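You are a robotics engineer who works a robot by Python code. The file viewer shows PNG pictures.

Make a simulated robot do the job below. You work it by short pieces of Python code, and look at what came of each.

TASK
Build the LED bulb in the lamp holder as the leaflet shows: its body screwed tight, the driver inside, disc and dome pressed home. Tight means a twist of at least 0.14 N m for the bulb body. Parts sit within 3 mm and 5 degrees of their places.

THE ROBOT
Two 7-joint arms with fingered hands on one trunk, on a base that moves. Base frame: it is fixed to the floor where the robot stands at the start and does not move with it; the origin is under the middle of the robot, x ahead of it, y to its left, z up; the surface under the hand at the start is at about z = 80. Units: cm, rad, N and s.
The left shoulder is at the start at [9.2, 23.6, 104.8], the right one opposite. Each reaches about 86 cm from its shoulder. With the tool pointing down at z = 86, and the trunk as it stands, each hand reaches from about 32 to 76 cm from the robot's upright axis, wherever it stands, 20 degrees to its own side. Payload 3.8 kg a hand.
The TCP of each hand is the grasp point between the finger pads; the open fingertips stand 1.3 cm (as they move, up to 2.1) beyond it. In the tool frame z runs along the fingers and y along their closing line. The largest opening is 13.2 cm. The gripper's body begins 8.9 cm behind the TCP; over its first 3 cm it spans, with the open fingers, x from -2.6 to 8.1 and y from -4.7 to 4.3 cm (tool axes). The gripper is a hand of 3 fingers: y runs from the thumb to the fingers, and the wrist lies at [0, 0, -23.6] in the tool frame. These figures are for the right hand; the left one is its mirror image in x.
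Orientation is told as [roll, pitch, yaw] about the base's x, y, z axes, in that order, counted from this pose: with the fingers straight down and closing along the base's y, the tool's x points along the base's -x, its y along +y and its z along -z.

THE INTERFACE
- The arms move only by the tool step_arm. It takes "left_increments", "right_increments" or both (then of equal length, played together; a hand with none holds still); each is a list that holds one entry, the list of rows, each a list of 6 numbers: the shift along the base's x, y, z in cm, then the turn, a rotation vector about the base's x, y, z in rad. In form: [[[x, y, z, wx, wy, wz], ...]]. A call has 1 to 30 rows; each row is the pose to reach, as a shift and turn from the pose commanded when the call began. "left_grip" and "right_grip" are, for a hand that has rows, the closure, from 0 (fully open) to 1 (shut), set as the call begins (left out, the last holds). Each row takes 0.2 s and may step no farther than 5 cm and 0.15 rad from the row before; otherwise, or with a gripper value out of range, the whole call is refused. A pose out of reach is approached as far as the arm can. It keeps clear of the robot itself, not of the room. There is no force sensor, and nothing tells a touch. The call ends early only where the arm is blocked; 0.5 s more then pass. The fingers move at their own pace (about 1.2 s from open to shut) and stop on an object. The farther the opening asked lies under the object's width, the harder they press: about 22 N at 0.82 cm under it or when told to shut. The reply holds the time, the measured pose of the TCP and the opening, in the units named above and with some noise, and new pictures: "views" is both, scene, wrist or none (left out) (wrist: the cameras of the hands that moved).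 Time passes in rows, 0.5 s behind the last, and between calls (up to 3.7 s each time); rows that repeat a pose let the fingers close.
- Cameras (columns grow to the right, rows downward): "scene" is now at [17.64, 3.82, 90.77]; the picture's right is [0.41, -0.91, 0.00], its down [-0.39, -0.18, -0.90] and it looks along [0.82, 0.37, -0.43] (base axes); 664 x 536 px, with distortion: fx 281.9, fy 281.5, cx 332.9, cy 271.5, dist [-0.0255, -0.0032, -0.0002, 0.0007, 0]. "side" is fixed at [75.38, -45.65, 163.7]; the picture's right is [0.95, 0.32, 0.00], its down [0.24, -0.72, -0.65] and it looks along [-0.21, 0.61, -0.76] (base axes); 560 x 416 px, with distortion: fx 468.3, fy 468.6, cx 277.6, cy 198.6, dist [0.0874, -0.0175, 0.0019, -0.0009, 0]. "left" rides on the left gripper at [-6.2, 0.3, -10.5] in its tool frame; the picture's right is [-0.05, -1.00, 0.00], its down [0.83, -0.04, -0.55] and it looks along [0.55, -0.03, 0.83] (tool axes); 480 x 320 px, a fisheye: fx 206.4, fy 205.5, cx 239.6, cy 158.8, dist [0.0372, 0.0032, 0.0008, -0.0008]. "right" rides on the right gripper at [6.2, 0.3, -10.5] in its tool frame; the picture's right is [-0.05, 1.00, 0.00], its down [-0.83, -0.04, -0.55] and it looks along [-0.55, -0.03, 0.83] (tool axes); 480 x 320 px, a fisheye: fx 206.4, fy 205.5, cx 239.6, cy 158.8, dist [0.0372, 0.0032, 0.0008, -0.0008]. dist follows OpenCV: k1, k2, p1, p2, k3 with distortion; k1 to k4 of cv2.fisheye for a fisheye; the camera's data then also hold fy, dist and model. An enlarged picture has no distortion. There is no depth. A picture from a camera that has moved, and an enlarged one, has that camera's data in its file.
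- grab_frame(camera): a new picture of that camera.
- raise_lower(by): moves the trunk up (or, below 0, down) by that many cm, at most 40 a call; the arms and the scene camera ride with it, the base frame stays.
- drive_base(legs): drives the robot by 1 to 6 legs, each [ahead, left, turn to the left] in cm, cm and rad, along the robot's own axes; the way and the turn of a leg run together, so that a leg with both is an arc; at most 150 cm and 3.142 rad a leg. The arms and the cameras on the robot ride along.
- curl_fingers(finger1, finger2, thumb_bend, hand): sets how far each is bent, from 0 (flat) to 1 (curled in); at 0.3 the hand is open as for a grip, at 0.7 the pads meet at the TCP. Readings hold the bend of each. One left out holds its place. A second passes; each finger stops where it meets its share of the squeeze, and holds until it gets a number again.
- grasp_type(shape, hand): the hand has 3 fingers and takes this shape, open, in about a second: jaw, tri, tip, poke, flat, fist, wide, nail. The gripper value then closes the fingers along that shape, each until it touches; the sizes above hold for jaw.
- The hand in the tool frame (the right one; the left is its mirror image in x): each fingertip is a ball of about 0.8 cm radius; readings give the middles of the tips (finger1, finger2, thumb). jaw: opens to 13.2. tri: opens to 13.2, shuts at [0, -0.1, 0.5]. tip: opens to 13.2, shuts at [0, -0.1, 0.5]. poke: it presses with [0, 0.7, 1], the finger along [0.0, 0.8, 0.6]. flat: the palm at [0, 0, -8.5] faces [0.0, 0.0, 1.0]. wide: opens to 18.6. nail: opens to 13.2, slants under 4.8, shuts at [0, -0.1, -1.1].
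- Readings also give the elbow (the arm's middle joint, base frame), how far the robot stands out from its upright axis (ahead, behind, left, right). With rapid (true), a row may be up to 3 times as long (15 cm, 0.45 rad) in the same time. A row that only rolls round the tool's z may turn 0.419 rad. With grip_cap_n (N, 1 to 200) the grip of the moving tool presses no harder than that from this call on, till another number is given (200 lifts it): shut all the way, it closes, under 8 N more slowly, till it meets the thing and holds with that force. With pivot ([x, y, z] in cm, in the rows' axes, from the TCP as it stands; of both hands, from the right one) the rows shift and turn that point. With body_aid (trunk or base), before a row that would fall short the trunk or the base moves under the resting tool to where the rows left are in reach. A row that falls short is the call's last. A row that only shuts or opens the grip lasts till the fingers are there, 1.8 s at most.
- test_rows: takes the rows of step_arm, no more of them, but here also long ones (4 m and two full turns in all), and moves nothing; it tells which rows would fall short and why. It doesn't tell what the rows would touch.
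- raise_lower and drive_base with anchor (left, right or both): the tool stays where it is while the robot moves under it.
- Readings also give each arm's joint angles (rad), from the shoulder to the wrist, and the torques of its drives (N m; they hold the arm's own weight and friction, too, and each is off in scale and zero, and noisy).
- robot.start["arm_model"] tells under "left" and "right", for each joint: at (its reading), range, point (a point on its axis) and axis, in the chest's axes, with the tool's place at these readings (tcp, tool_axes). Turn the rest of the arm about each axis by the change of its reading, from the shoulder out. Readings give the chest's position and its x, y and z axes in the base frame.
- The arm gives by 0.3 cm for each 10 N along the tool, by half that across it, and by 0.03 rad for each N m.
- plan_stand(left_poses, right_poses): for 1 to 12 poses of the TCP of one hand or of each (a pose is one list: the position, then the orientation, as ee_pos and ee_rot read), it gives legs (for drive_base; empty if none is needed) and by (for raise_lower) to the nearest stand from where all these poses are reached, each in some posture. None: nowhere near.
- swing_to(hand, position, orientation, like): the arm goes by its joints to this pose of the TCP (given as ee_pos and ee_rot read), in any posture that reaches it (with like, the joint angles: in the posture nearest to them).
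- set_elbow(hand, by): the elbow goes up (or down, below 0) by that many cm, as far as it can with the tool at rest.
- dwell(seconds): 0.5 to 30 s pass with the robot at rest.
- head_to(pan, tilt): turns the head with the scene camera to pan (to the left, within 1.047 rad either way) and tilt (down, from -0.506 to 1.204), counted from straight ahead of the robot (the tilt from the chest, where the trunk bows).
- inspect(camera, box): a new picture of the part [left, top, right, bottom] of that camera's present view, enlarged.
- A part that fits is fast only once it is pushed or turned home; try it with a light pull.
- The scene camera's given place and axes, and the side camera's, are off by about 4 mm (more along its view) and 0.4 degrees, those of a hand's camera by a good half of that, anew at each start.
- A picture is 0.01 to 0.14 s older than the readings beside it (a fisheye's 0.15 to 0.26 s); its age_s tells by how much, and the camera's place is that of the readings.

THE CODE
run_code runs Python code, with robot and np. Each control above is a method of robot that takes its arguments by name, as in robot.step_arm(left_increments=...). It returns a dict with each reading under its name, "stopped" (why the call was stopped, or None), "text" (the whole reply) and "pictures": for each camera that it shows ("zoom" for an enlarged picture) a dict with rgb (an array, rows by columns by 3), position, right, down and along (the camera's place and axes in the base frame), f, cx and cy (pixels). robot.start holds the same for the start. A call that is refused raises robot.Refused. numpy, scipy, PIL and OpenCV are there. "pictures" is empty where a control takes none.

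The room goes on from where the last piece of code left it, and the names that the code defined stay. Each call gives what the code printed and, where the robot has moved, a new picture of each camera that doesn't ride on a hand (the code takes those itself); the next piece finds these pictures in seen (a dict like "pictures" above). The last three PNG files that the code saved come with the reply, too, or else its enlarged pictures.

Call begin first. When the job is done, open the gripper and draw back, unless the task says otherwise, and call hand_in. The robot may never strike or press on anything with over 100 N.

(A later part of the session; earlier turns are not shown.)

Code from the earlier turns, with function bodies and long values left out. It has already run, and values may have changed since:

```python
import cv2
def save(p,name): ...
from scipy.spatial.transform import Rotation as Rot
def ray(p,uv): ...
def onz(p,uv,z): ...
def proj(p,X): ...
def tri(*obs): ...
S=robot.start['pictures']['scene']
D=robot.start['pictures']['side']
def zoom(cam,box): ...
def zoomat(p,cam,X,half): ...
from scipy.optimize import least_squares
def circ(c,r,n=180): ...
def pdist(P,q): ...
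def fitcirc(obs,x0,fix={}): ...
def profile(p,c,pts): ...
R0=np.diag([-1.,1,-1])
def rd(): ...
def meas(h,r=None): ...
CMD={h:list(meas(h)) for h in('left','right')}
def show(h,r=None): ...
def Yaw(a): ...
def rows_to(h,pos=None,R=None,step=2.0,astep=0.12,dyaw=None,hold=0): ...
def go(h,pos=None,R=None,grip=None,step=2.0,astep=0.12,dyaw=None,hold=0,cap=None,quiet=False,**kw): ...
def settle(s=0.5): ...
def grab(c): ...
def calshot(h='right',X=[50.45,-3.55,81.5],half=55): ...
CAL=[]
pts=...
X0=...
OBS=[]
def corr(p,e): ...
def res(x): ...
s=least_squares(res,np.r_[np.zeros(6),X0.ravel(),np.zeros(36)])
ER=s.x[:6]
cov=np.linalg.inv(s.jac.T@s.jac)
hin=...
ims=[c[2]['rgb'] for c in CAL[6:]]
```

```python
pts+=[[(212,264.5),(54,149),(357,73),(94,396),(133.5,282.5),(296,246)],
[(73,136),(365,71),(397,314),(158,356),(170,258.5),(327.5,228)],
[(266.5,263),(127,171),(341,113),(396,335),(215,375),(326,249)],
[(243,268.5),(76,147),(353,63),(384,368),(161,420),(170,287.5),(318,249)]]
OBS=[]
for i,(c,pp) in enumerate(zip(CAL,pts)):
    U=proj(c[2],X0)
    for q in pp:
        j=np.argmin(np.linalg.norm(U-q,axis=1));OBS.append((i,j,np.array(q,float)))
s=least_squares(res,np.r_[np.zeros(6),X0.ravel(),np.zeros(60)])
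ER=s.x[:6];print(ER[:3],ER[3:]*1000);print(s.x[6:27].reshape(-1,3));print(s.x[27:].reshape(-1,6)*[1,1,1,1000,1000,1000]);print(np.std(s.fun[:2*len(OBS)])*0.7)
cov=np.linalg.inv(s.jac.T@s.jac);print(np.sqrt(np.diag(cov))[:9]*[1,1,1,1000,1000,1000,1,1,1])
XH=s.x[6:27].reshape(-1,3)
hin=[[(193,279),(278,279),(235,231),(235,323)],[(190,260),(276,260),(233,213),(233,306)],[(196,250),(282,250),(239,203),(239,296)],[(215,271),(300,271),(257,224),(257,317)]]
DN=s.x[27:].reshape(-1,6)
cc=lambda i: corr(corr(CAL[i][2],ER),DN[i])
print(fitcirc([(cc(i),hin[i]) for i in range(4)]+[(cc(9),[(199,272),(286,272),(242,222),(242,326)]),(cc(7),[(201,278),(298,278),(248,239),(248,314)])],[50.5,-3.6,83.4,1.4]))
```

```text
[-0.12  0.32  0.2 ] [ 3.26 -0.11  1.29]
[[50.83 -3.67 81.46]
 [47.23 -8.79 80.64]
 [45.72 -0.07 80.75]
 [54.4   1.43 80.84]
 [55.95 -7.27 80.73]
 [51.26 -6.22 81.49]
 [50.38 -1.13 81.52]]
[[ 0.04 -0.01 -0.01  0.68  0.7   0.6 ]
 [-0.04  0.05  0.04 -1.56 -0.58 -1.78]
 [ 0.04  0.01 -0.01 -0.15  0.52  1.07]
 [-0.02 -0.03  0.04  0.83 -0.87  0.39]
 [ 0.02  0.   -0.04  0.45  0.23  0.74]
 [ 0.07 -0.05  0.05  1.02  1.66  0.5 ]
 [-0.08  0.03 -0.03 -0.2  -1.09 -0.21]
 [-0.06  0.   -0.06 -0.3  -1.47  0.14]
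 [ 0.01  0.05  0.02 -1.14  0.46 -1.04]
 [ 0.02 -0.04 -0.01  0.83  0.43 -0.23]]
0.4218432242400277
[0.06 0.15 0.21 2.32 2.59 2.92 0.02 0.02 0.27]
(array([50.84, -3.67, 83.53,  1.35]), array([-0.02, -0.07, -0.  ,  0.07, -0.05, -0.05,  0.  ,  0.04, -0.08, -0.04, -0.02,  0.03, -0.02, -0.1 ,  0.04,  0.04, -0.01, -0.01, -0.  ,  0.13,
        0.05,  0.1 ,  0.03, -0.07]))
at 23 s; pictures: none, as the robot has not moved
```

```python
HOLD=np.array([50.84,-3.67])
def shot(h,X,half):
    settle();P=grab(h);Z=zoomat(P,h,X,half);return corr(Z,ER if h=='right' else EL)
EL=np.zeros(6)
go('right',[53.2,10.1,96],quiet=True)
B=[]
for dy in (0,1.5,-3.0):
    if dy: go('right',dyaw=dy,astep=0.3,quiet=True)
    B.append(shot('right',[53.3,10.1,86.5],36));show('right')
go('right',dyaw=1.5,astep=0.3)
save(np.hstack([b['rgb'] for b in B]),'a.png')
```

```text
right t 25.2 pos [53.32  9.93 95.85] rot [0.001, -0.001, 0.0] w 13.21 q [ 2.35  0.38 -1.31  1.04  1.8  -1.71 -0.38] tq [17.    6.75  4.58  0.11 -0.03  0.2   0.08] stop None
right t 27.1 pos [53.31  9.94 95.87] rot [0.002, -0.002, 1.498] w 13.21 q [ 2.31  0.37 -1.25  1.04  1.74 -1.74 -1.87] tq [17.73  6.75  4.59 -0.1  -0.12  0.13  0.05] stop None
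right t 30.0 pos [53.33 10.   95.92] rot [0.0, -0.003, -1.497] w 13.21 q [ 2.4   0.39 -1.42  1.03  1.89 -1.65  1.1 ] tq [16.94  6.16  4.6  -0.31 -0.13  0.18  0.01] stop None
right t 31.3 pos [53.31 10.02 95.89] rot [0.001, -0.001, 0.0] w 13.21 q [ 2.35  0.38 -1.33  1.04  1.81 -1.7  -0.38] tq [16.88  5.69  4.48 -0.04 -0.13  0.09  0.01] stop None
at 31 s; pictures: scene, side, a.png
```

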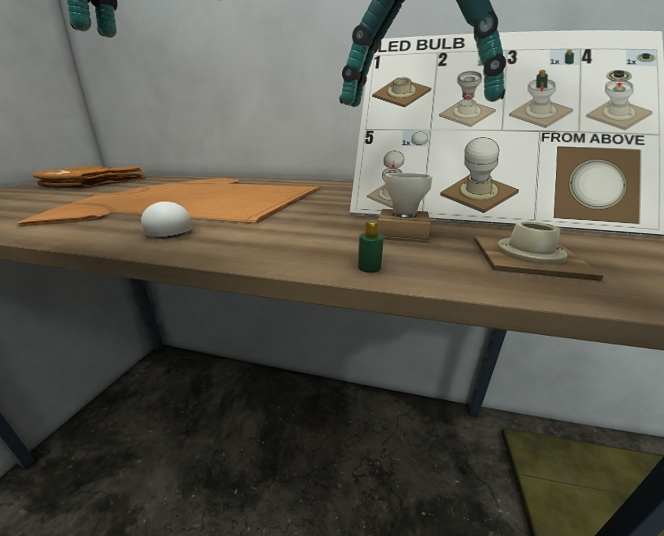

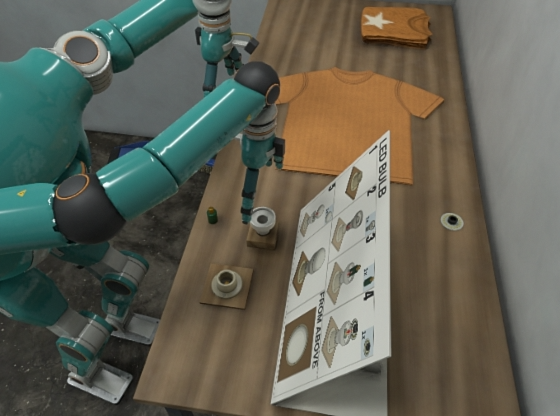

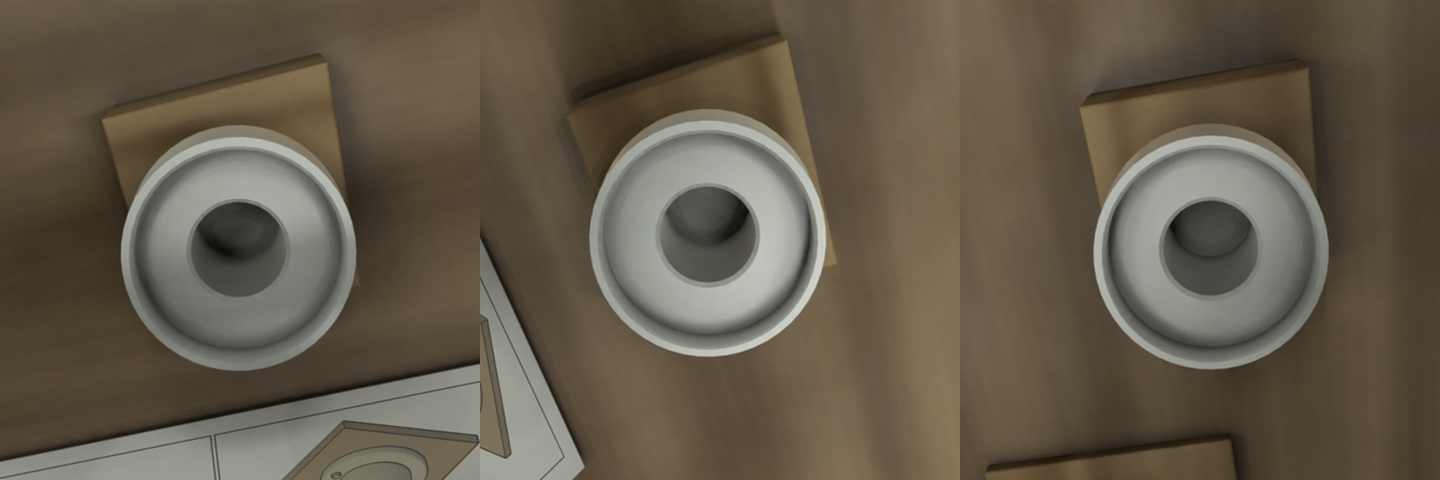

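```python
o=[[(121,255),(356,255),(238,137),(238,371)],[(109,237),(346,237),(228,120),(228,357)],[(133,252),(369,252),(251,135),(251,369)]]
print(fitcirc(list(zip(B,o)),[53.3,10.1,87.1,2.7]))
o2=[[(187,248),(291,248),(238,198),(238,297)],[(176,235),(280,235),(228,184),(228,287)],[(199,248),(303,248),(251,197),(251,298)]]
print(fitcirc(list(zip(B,o2)),[53.3,10.1,86.3,1.2]))
for g in (0.3,0.45,0.6):
    r=go('right',grip=g,hold=4,quiet=True);print(g,r['right_gripper_width'],r['right_fingertips'],r['right_bend'])
P=grab('right');save(P,'a.png')
r=robot.inspect(camera='scene',box=[330,0,530,160]);save(r['pictures']['zoom'],'b.png')
```

```text
(array([53.52,  9.95, 87.55,  2.66]), array([-0.02,  0.01,  0.03, -0.02,  0.1 , -0.11, -0.01,  0.01,  0.09, -0.07, -0.02,  0.02]))
(array([53.51,  9.97, 86.67,  1.2 ]), array([ 0.  ,  0.04,  0.02, -0.1 ,  0.12, -0.1 , -0.03,  0.02,  0.08, -0.03, -0.05,  0.02]))
0.3 9.03 [[1.21, 5.34, 0.51], [-1.22, 5.42, 0.49], [0.05, -5.54, 0.4]] [0.42, 0.42, 0.43]
0.45 7.22 [[1.22, 4.43, 0.57], [-1.19, 4.37, 0.44], [0.08, -4.52, 0.39]] [0.48, 0.48, 0.48]
0.6 5.07 [[1.21, 3.37, 0.57], [-1.2, 3.44, 0.61], [0.04, -3.5, 0.41]] [0.54, 0.54, 0.54]
at 37 s; pictures: scene, side, a.png, b.png
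```

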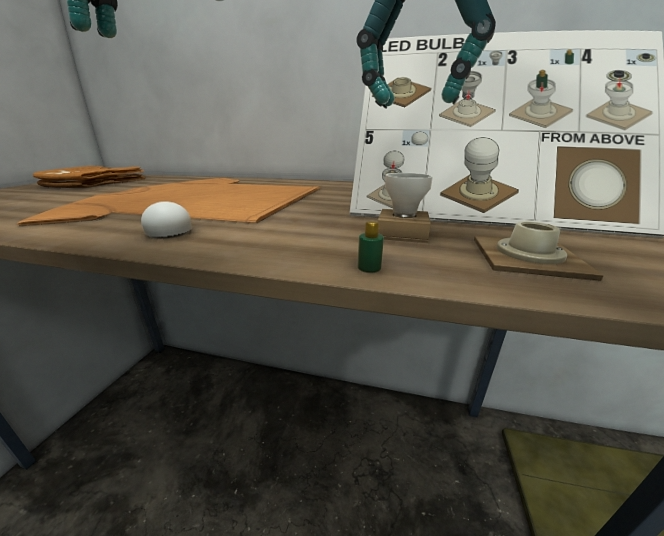

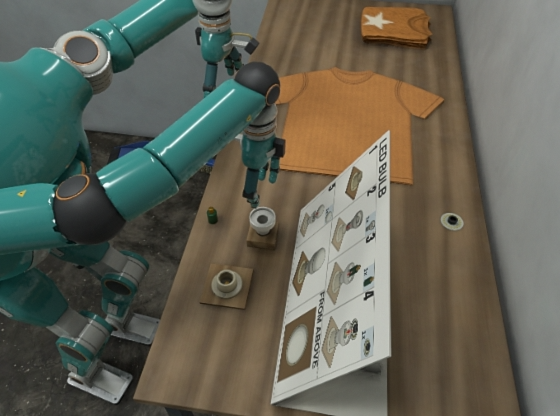

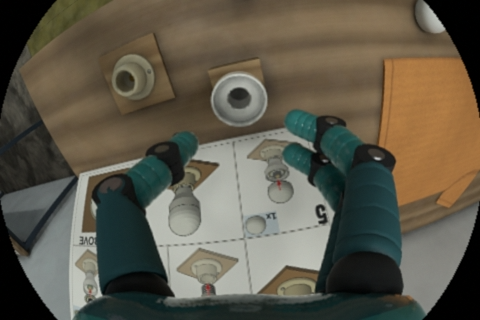

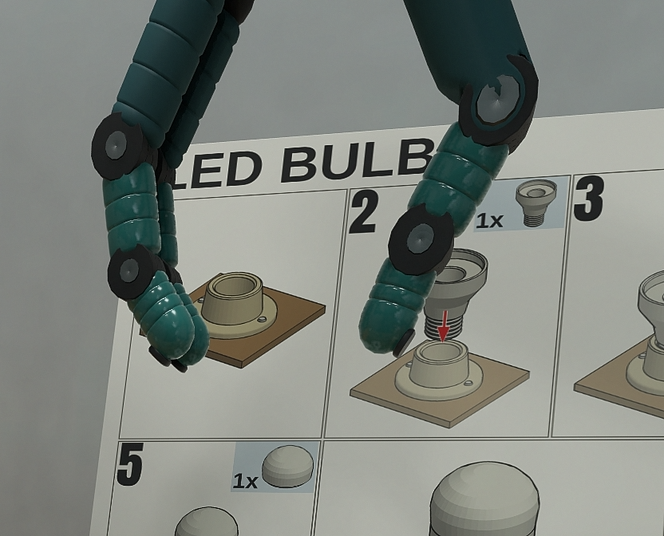

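```python
CMD['right'][0]=CMD['right'][0]+np.array([0.10,-0.06,-0.07])
go('right',[53.51,9.92,92],grip=0.42,hold=2,quiet=True)
go('right',[53.51,9.92,87.1],step=1,hold=1)
def look(X,hs=50,hd=35,hand=None,hh=60,name='a.png'):
    global S
    S=grab('scene');a=zoomat(S,'scene',X,hs);b=zoomat(D,'side',X,hd)
    ims=[a['rgb'],b['rgb']];out=[a,b]
    if hand:
        P=grab(hand);c=corr(zoomat(P,hand,X,hh),ER if hand=='right' else EL);ims.append(c['rgb']);out.append(c)
    H=max(i.shape[0] for i in ims)
    save(np.hstack([np.pad(i,((0,H-i.shape[0]),(0,0),(0,0))) for i in ims]),name)
    return out
L=look([53.5,10,85.5],hand='right')
```

```text
right t 39.7 pos [53.49  9.97 87.13] rot [0.001, -0.004, -0.001] w 7.62 q [ 2.19  0.37 -1.36  1.13  1.69 -1.58 -0.34] tq [16.99  5.57  4.78  0.37 -0.21  0.26  0.  ] stop None
at 40 s; pictures: scene, side, a.png
```

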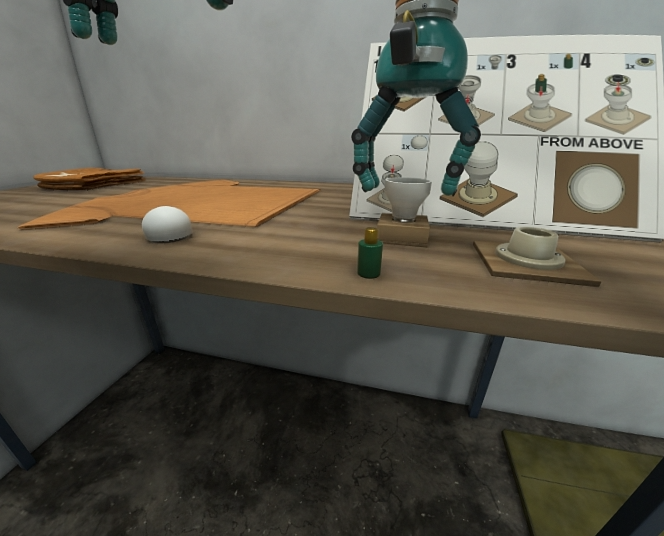

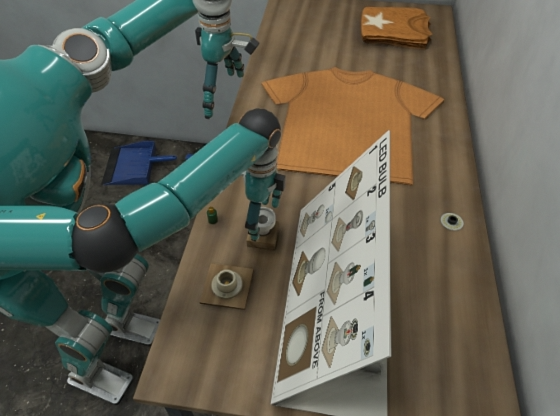

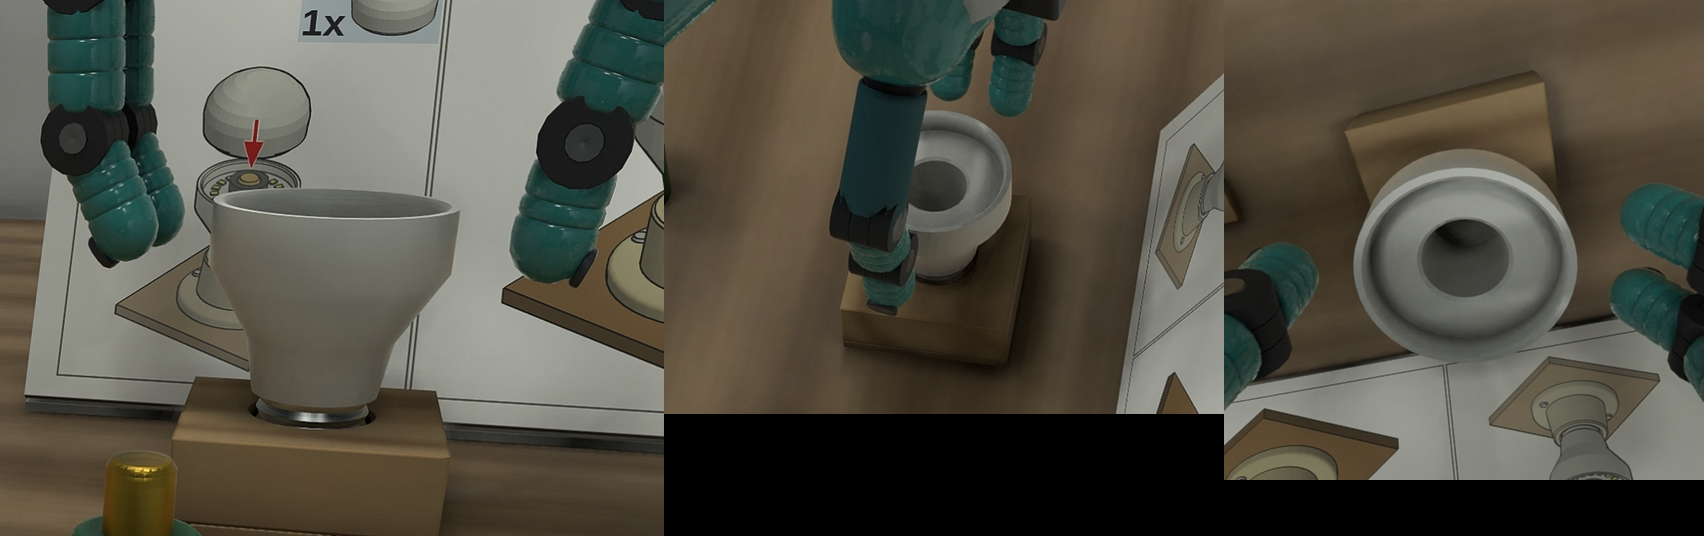

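```python
r=go('right',grip=1.0,cap=18,hold=8);print(r['right_fingertips'])
go('right',[53.51,9.92,88.1],step=0.5)
r=go('right',[53.51,9.92,93.1],step=1,hold=1);print(r['right_fingertips'])
L=look([53.5,10,90],hand='right')
```

```text
right t 43.0 pos [53.48  9.99 87.13] rot [0.002, -0.004, -0.001] w 4.5 q [ 2.19  0.37 -1.36  1.13  1.7  -1.58 -0.34] tq [17.63  5.69  4.86  0.58 -0.05  0.21  0.05] stop None
[[1.21, 3.07, 0.48], [-1.16, 3.08, 0.53], [-0.08, -3.07, 0.44]]
right t 44.0 pos [53.55 10.06 88.19] rot [0.002, -0.004, -0.001] w 4.5 q [ 2.23  0.38 -1.38  1.13  1.73 -1.58 -0.34] tq [17.36  6.3   5.64  0.52 -0.07  0.16  0.04] stop None
right t 45.4 pos [53.46  9.96 93.2 ] rot [0.002, -0.004, -0.001] w 4.5 q [ 2.29  0.39 -1.32  1.08  1.76 -1.67 -0.36] tq [17.5   5.54  4.74 -0.1  -0.01  0.14 -0.05] stop None
[[1.21, 3.07, 0.48], [-1.16, 3.08, 0.53], [-0.08, -3.07, 0.44]]
at 45 s; pictures: scene, side, a.png
```

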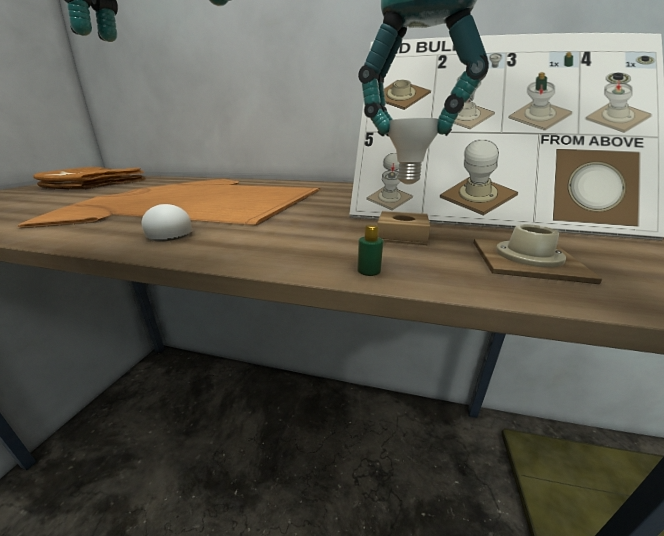

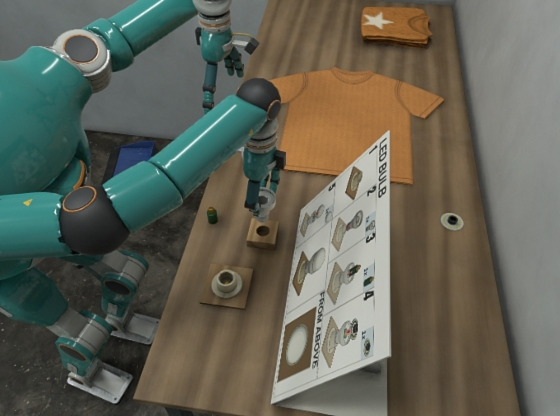

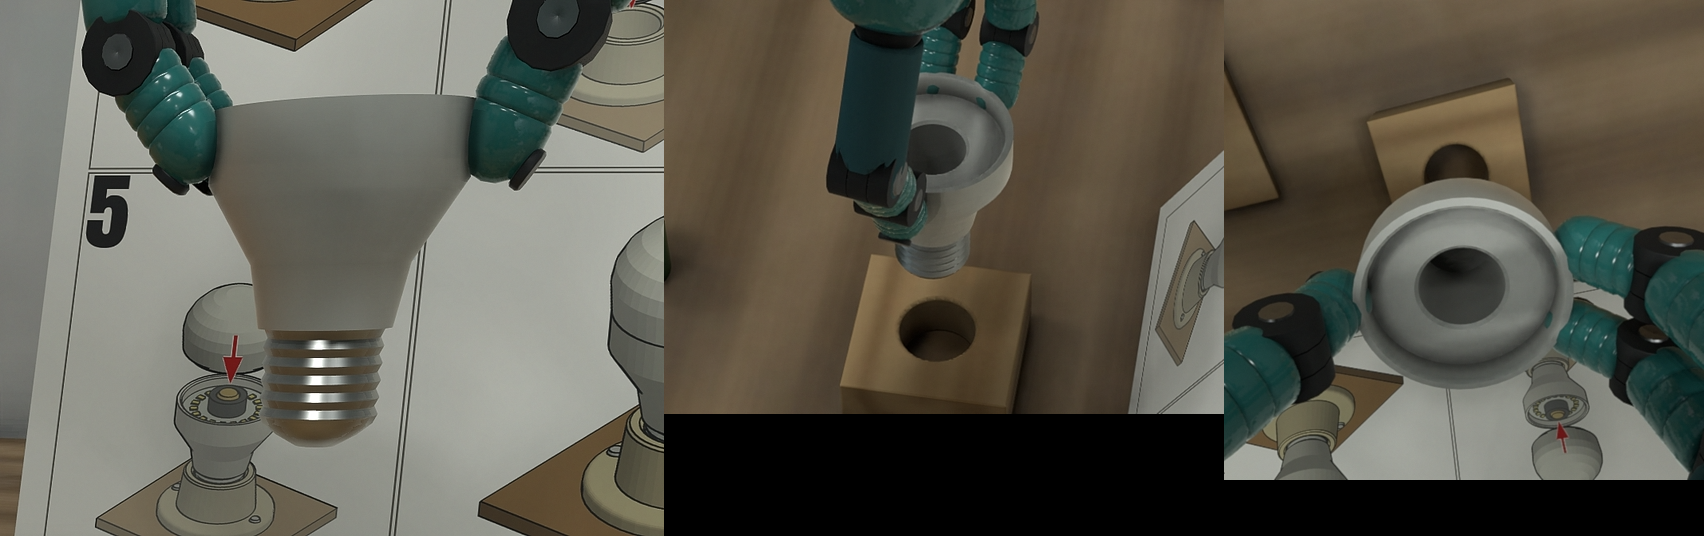

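```python
go('right',[*HOLD,93.1],quiet=True)
go('right',[*HOLD,91.4],step=1,quiet=True)
W=[]
for dy in (-0.6,1.55,1.55):
    go('right',dyaw=dy,astep=0.25,quiet=True);r=settle();show('right')
    S=grab('scene');W.append((r,zoomat(S,'scene',[*HOLD,86.5],55),zoomat(D,'side',[*HOLD,85.5],35)))
save(np.hstack([w[1]['rgb'] for w in W]),'a.png');save(np.hstack([w[2]['rgb'] for w in W]),'b.png')
```

```text
right t 49.7 pos [50.76 -3.65 91.35] rot [0.0, -0.003, -0.6] w 4.47 q [ 2.19  0.83 -1.35  1.63  1.78 -1.6   0.32] tq [15.79  5.25  5.7  -0.07 -0.14  0.23 -0.06] stop None
right t 52.0 pos [50.73 -3.74 91.36] rot [0.0, -0.003, 0.951] w 4.47 q [ 2.1   0.81 -1.24  1.63  1.72 -1.66 -1.22] tq [16.65  5.05  5.88  0.54 -0.07  0.17  0.1 ] stop None
right t 54.3 pos [50.77 -3.61 91.41] rot [-0.001, -0.001, 2.5] w 4.42 q [ 2.06  0.79 -1.18  1.63  1.69 -1.71 -2.76] tq [17.07  4.74  6.11  0.61 -0.14  0.16  0.08] stop None
at 54 s; pictures: scene, side, a.png, b.png
```

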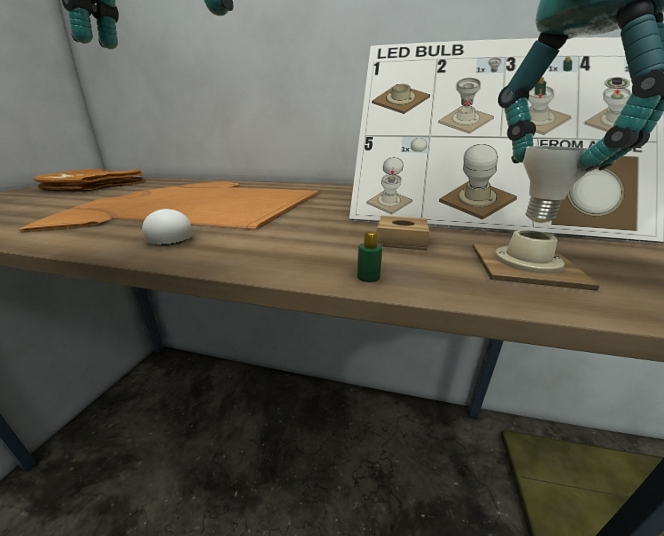

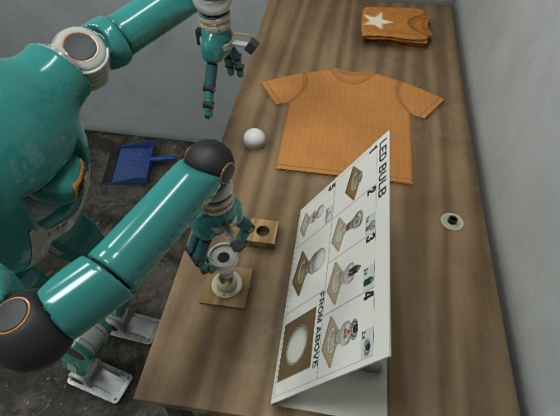

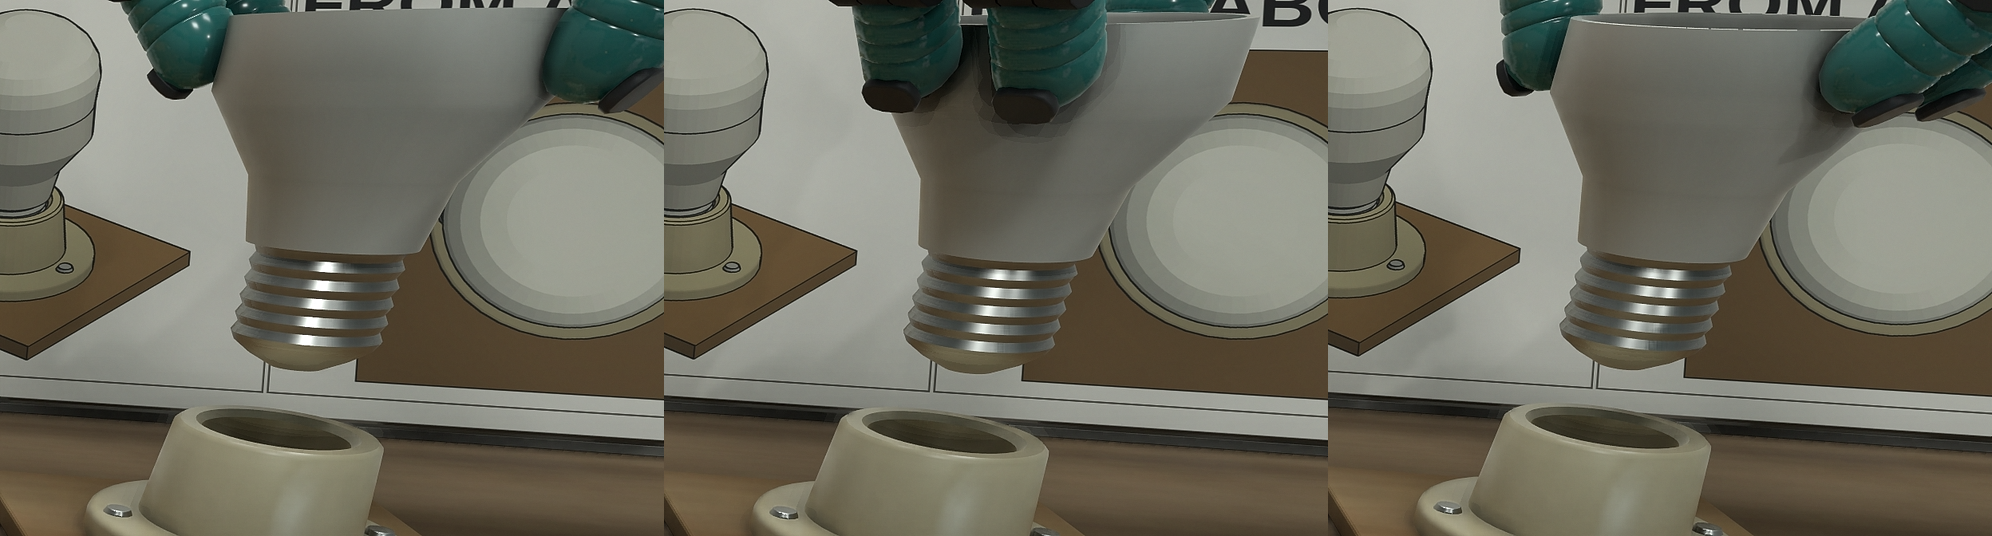

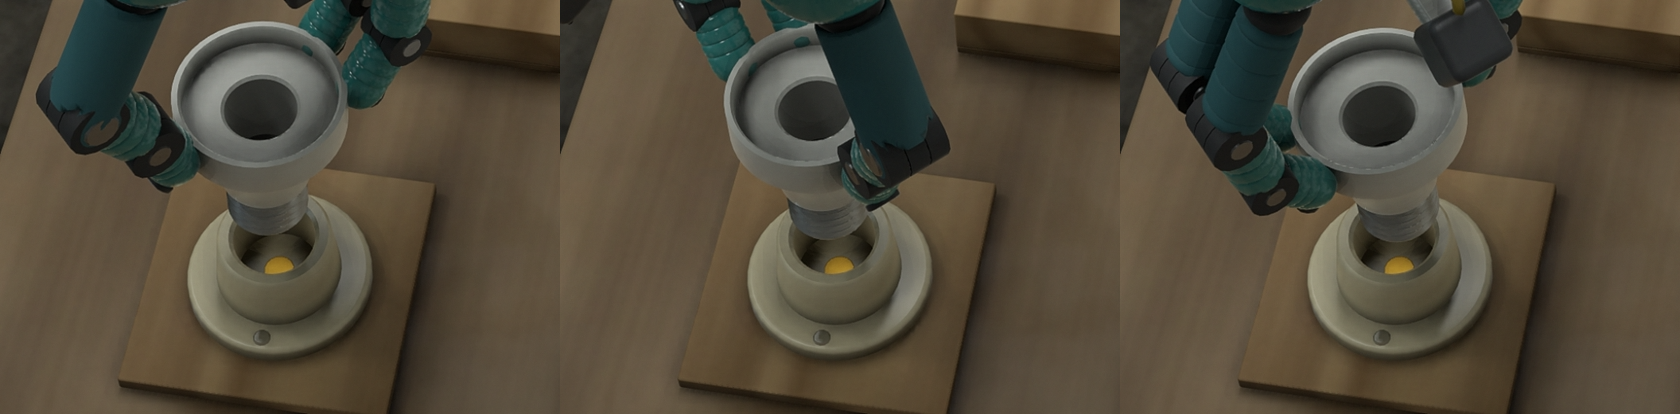

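```python
def lat(p,c,pair):
    # signed lateral offset (left +) and height of the middle of two silhouette points, and the radius
    o=p['position'];v=np.array(c[:2])-o[:2];v/=np.linalg.norm(v);n=np.array([-v[1],v[0]]);out=[]
    for uv in pair:
        d=ray(p,uv);t=((np.array(c[:2])-o[:2])@v)/(d[:2]@v);X=o+t*d;out.append([(X[:2]-c[:2])@n,X[2]])
    out=np.array(out);return np.array([out[:,0].mean(),out[:,1].mean(),abs(out[0,0]-out[1,0])/2])
th=[[(232,329),(383,346)],[(240,331),(391,349)],[(232,326),(379,345)]]
ho=[[(176,415),(383,450)],[(176,415),(384,451)],[(175,410),(382,447)]]
ne=[[(246,242),(420,251)],[(255,245),(427,256)],[(251,241),(418,257)]]
for i in range(3): print(lat(W[i][1],HOLD,th[i]),lat(W[i][1],HOLD,ne[i]),lat(W[i][1],HOLD,ho[i]))
sd=[[(228,200),(308,203)],[(228,203),(305,206)],[(237,205),(319,208)]]
top=[[(172,92),(346,92)],None,[(171,99),(346,99)]]
for i in (0,2): print(lat(W[i][2],HOLD,sd[i]),lat(W[i][2],HOLD,top[i]),lat(W[i][2],HOLD,[(188,272),(372,272)]))
P=grab('right');p,R=meas('right');Z=corr(zoomat(P,'right',p+[0,0,-3.1],60),ER)
save(np.hstack([L[2]['rgb'],Z['rgb']]),'a.png');print(rd()['right_fingertips'])
for z in (L[2],Z): print(z['f'],z['cx'],z['cy'])
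```

```text
[-0.08 85.14  1.32] [-0.   87.01  1.45] [-0.09 83.06  1.9 ]
[-0.19 85.17  1.32] [-0.12 87.02  1.44] [-0.06 83.11  1.91]
[-0.04 85.16  1.3 ] [-0.05 86.97  1.42] [-0.05 83.1   1.92]
[ 0.31 86.12  1.26] [ 0.03 92.36  2.61] [ 0.26 81.64  3.02]
[ 0.02 85.72  1.29] [ 0.08 91.99  2.63] [ 0.26 81.64  3.02]
[[1.21, 3.07, 0.48], [-1.2, 3.02, 0.48], [0.0, -3.2, 0.36]]
483.8 229.5 335.6
486.1 238.5 327.3
at 54 s; pictures: a.png
```

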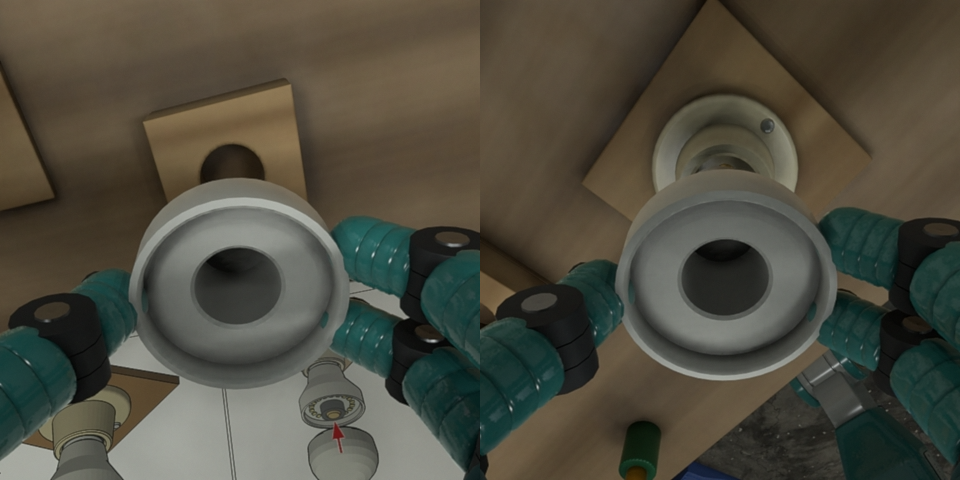

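```python
settle();show('right')
Za=zoomat(D,'side',[*HOLD,86],34);S=grab('scene');Zb=zoomat(S,'scene',[*HOLD,86.5],60)
def up(img,k=2): return cv2.resize(img,None,fx=k,fy=k,interpolation=cv2.INTER_CUBIC)
save(up(Za['rgb'][:,120:460],3),'a.png');save(up(Zb['rgb'],2),'b.png')
```

```text
right t 54.8 pos [50.77 -3.61 91.42] rot [-0.001, -0.001, 2.5] w 4.42 q [ 2.06  0.79 -1.18  1.63  1.69 -1.71 -2.76] tq [16.65  5.24  6.07  0.34 -0.1   0.23  0.03] stop None
at 55 s; pictures: scene, side, a.png, b.png
```

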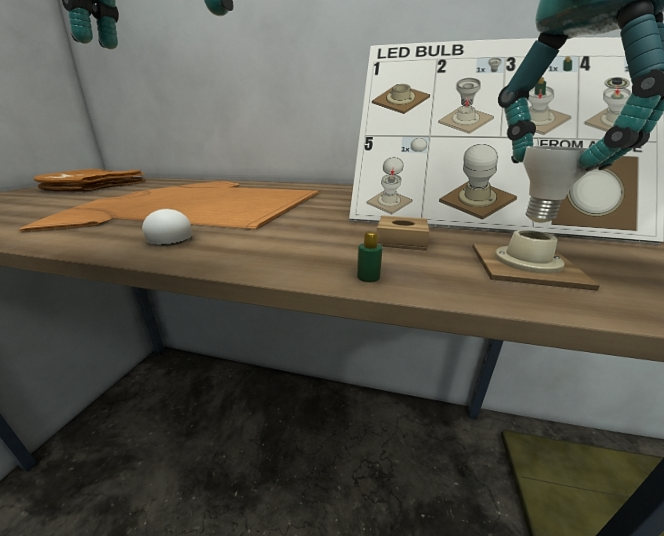

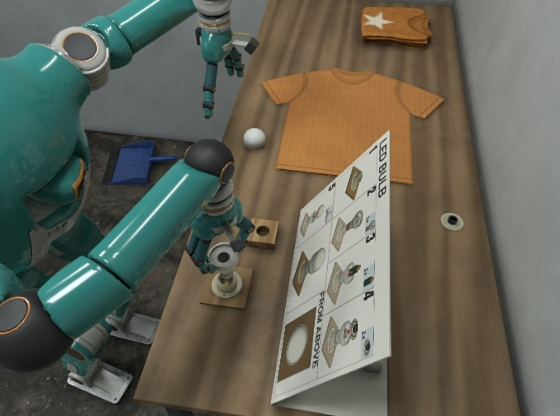

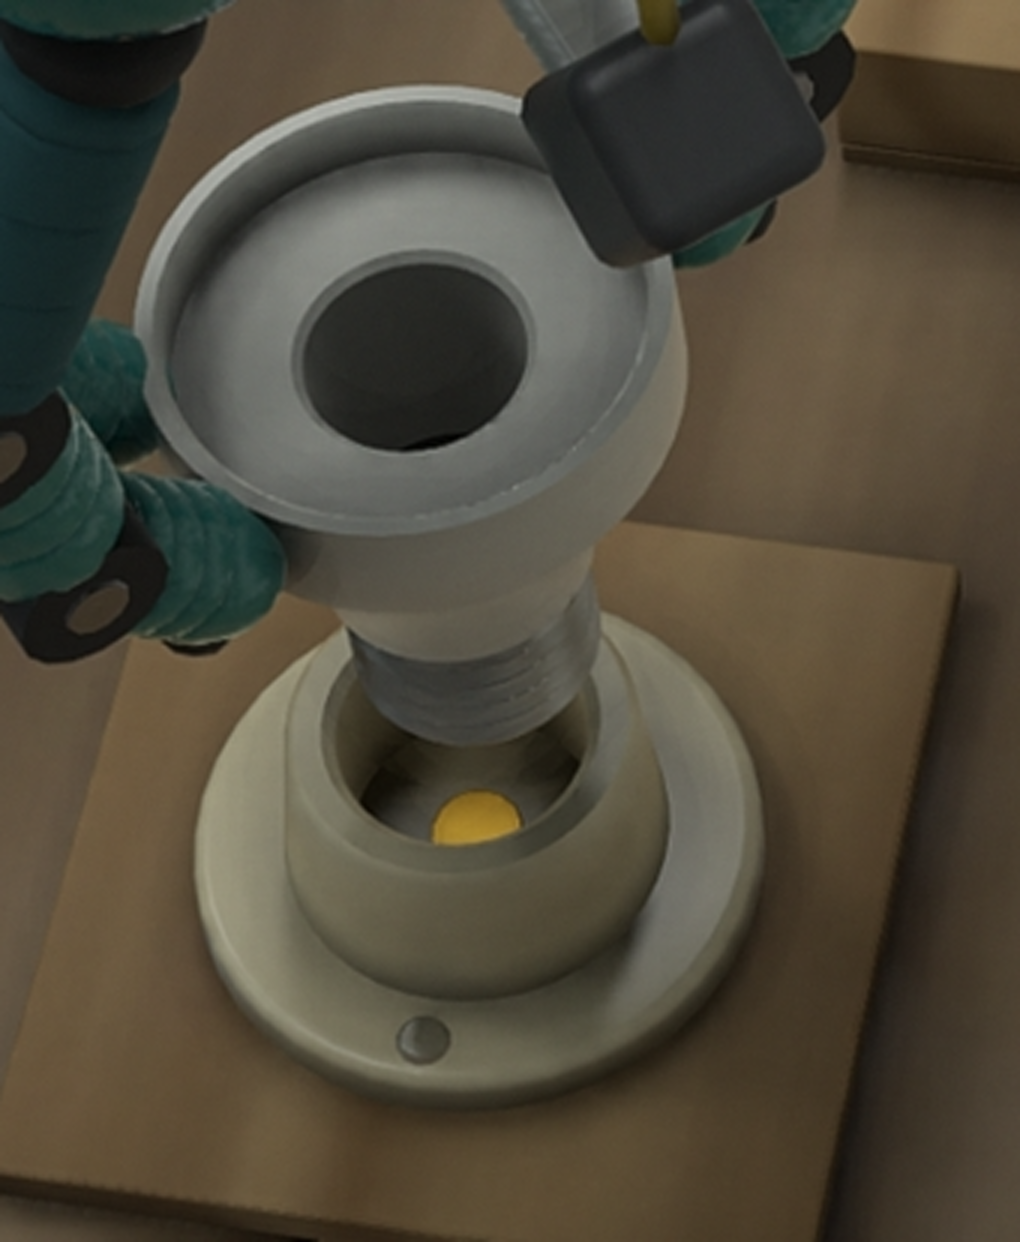

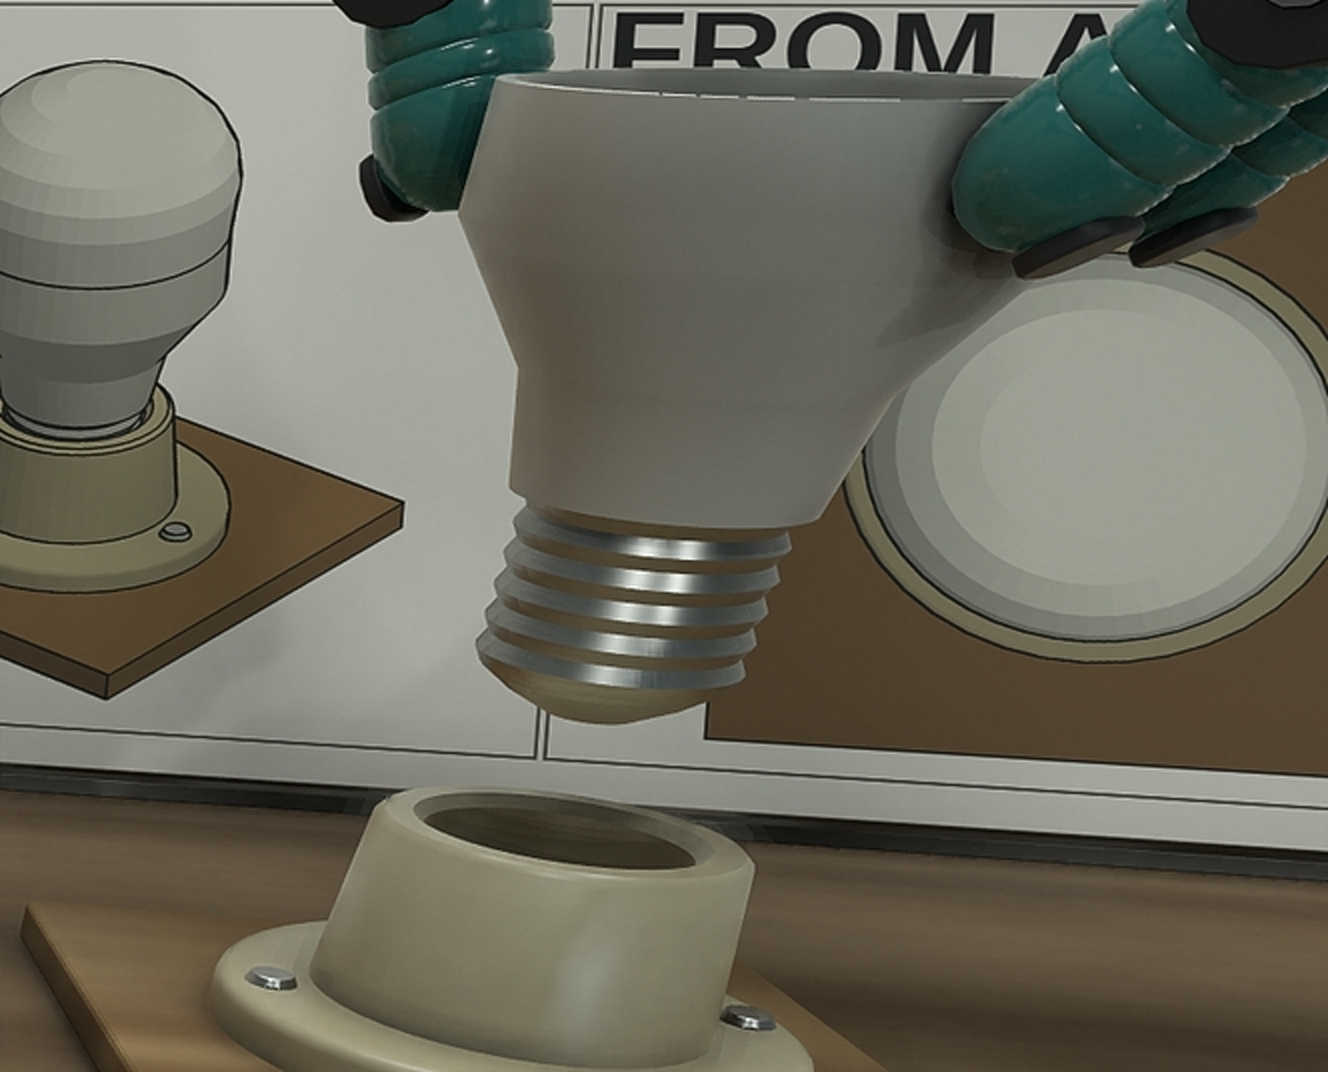

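```python
f3=lambda L_:[(u/3+120,v/3) for u,v in L_]
f2=lambda L_:[(u/2,v/2) for u,v in L_]
for n,q in (('rim',[(135,318),(675,300)]),('hole',[(293,358),(538,345)]),('thread',[(352,650),(600,630)]),('bore',[(322,750),(599,735)]),('flange',[(195,860),(765,845)]),('contact',[(432,832),(522,828)])):
    print(n,lat(Za,HOLD,f3(q)))
for n,q in (('kink',[(518,367),(893,400)]),('neck',[(511,487),(820,520)]),('thread',[(476,645),(747,675)]),('bore',[(410,805),(715,862)]),('bore2',[(423,812),(696,860)])):
    print(n,lat(Zb,HOLD,f2(q)))
print(Zb['position'],lat(Zb,HOLD,f2([(497,78),(497,78)])),lat(Zb,HOLD,f2([(610,722),(610,722)])))
```

```text
rim [ 0.17 91.97  2.64]
hole [ 0.16 91.2   1.21]
thread [ 0.   85.67  1.29]
bore [ 0.33 83.7   1.46]
flange [ 0.28 81.37  3.05]
contact [ 0.31 81.86  0.48]
kink [-0.04 88.27  1.7 ]
neck [-0.05 86.97  1.44]
thread [-0.03 85.18  1.3 ]
bore [-0.08 83.09  1.54]
bore2 [-0.07 83.06  1.38]
[17.77  3.82 91.81] [ 2.62 91.32  0.  ] [-0.23 84.47  0.  ]
at 55 s; pictures: none, as the robot has not moved
```

```python
go('right',[50.63,-3.67,91.4],Rot.from_rotvec([0,0.025,0])*CMD['right'][1],hold=1)
go('right',[50.63,-3.67,89.7],step=0.5,hold=1)
def look2(X,hs=50,hd=30,k=2):
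    global S
    S=grab('scene');a=zoomat(S,'scene',X,hs);b=zoomat(D,'side',X,hd)
    save(up(a['rgb'],k),'a.png');save(up(b['rgb'],k),'b.png');return a,b
Zb,Za=look2([*HOLD,85.5],55,32)
```

```text
right t 55.4 pos [50.68 -3.72 91.34] rot [0.016, -0.02, 2.499] w 4.42 q [ 2.06  0.79 -1.18  1.61  1.71 -1.72 -2.77] tq [16.51  5.03  5.59  0.4  -0.01  0.08  0.03] stop None
right t 56.5 pos [50.63 -3.75 89.68] rot [0.016, -0.02, 2.499] w 4.42 q [ 2.03  0.79 -1.19  1.63  1.68 -1.7  -2.77] tq [16.5   5.01  6.    0.9  -0.2   0.27  0.11] stop None
at 57 s; pictures: scene, side, a.png, b.png
```

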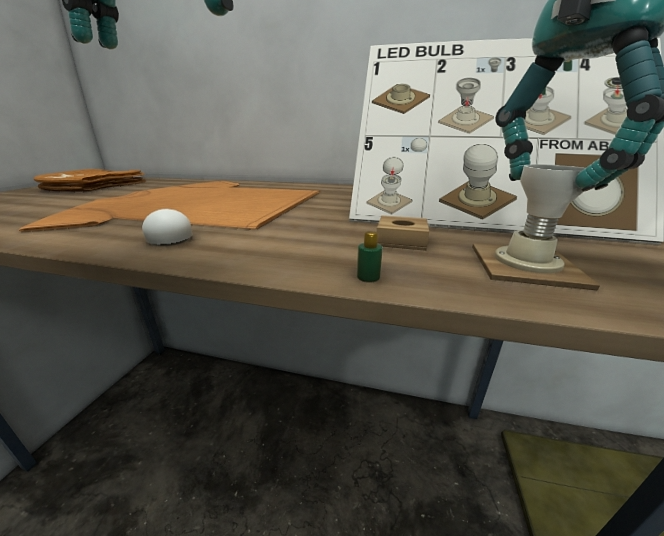

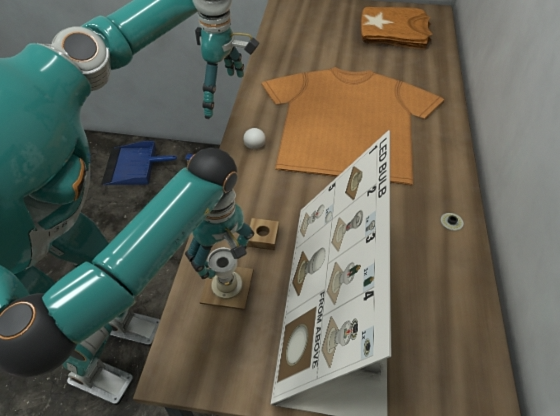

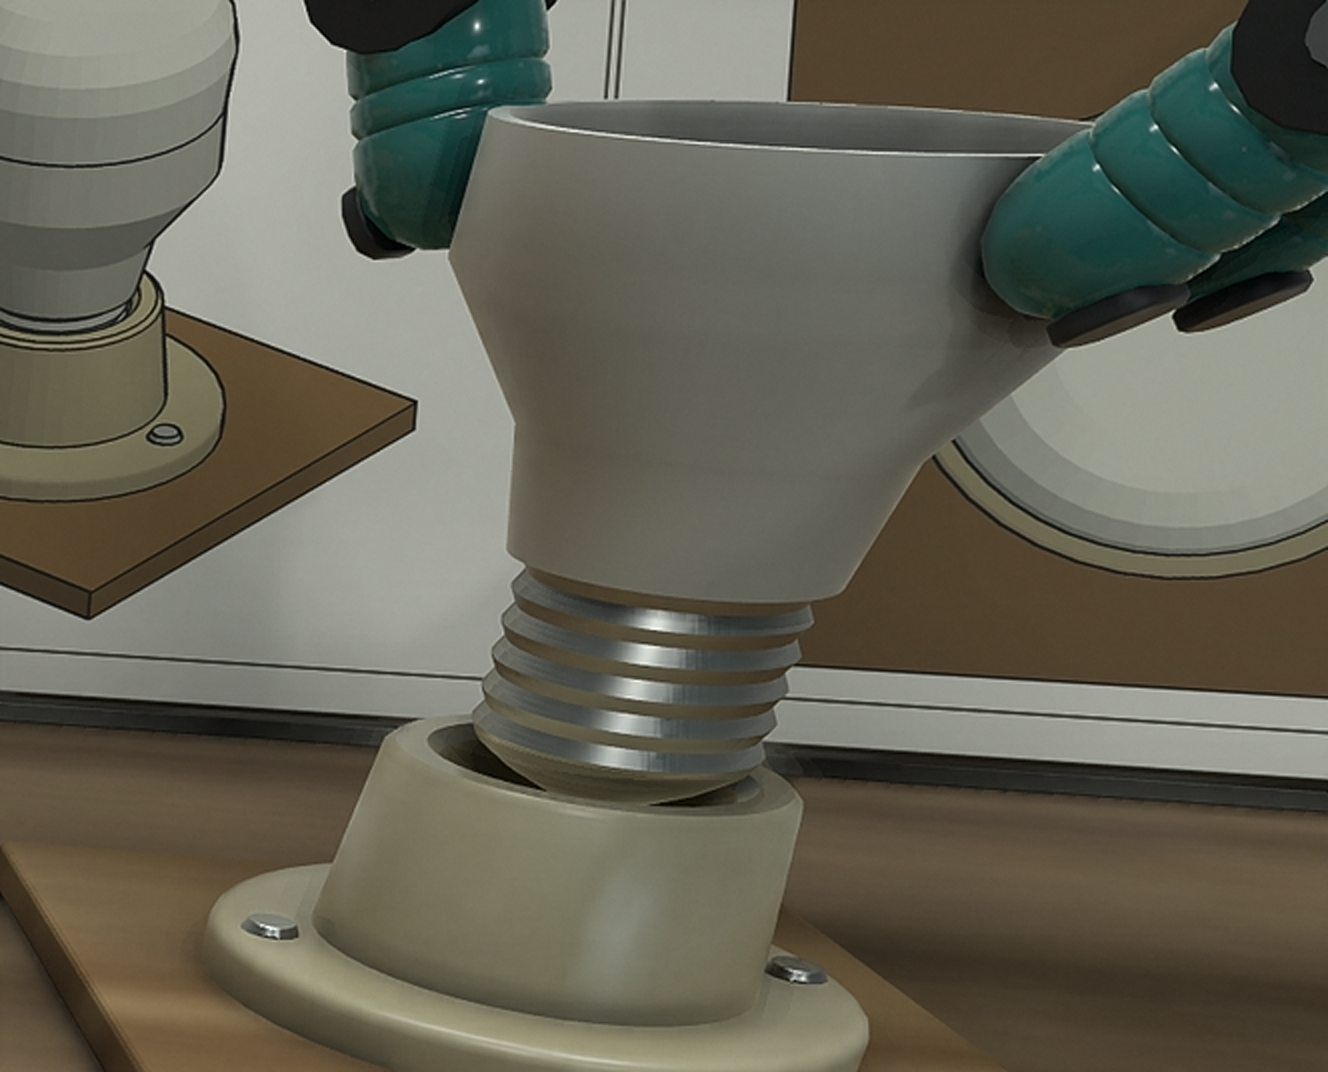

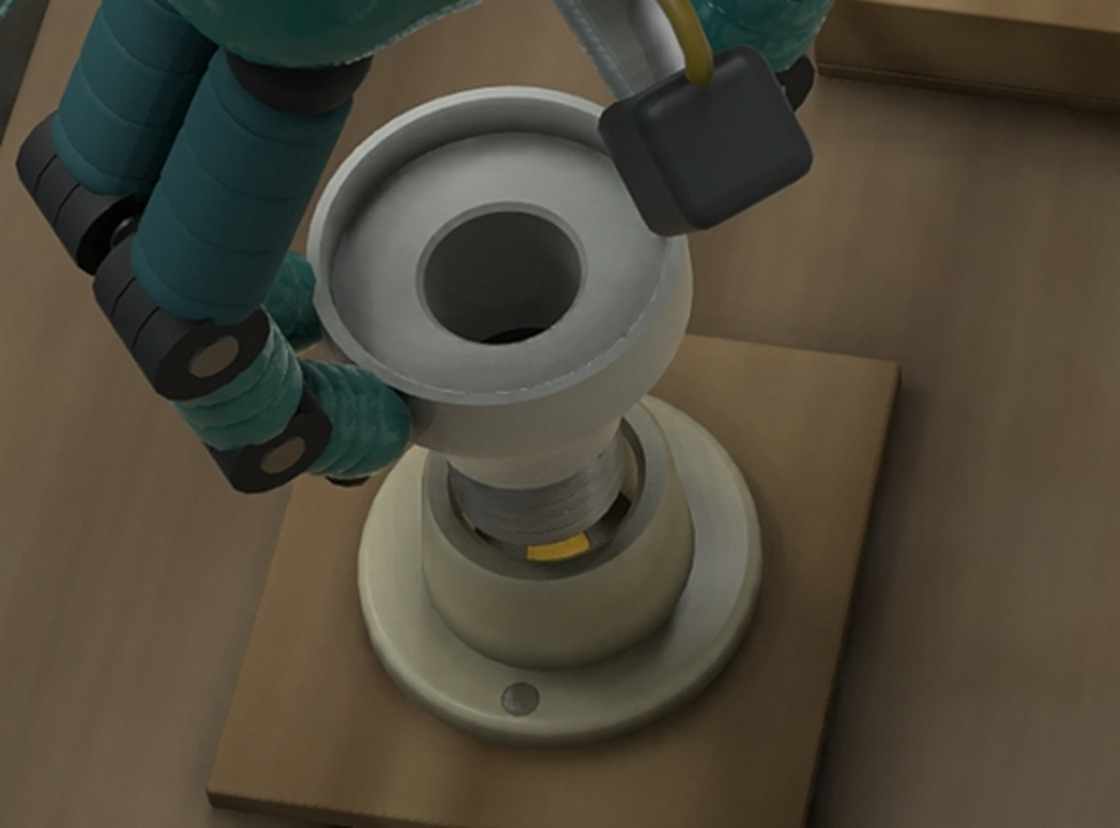

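```python
for n,q in (('kink',[(514,423),(925,462)]),('neck',[(507,550),(843,594)]),('thread',[(472,722),(764,756)]),('bore2',[(428,740),(740,797)]),('top',[(392,733),(803,800)])):
    print(n,lat(Zb,HOLD,f2(q)))
for n,q in (('rim',[(307,250),(684,240)]),('hole',[(416,277),(587,268)]),('thread',[(455,485),(624,462)]),('flange',[(358,565),(762,555)]),('bore',[(447,490),(646,478)])):
    print(n,lat(Za,HOLD,f2(q)))
```

```text
kink [-0.25 86.6   1.73]
neck [-0.25 85.25  1.46]
thread [-0.24 83.43  1.3 ]
bore2 [-0.02 83.06  1.44]
top [-0.11 83.11  1.87]
rim [ 0.48 90.4   2.63]
hole [ 0.48 89.68  1.21]
thread [ 0.41 84.12  1.27]
flange [ 0.28 81.53  3.04]
bore [ 0.32 83.79  1.48]
at 57 s; pictures: none, as the robot has not moved
```

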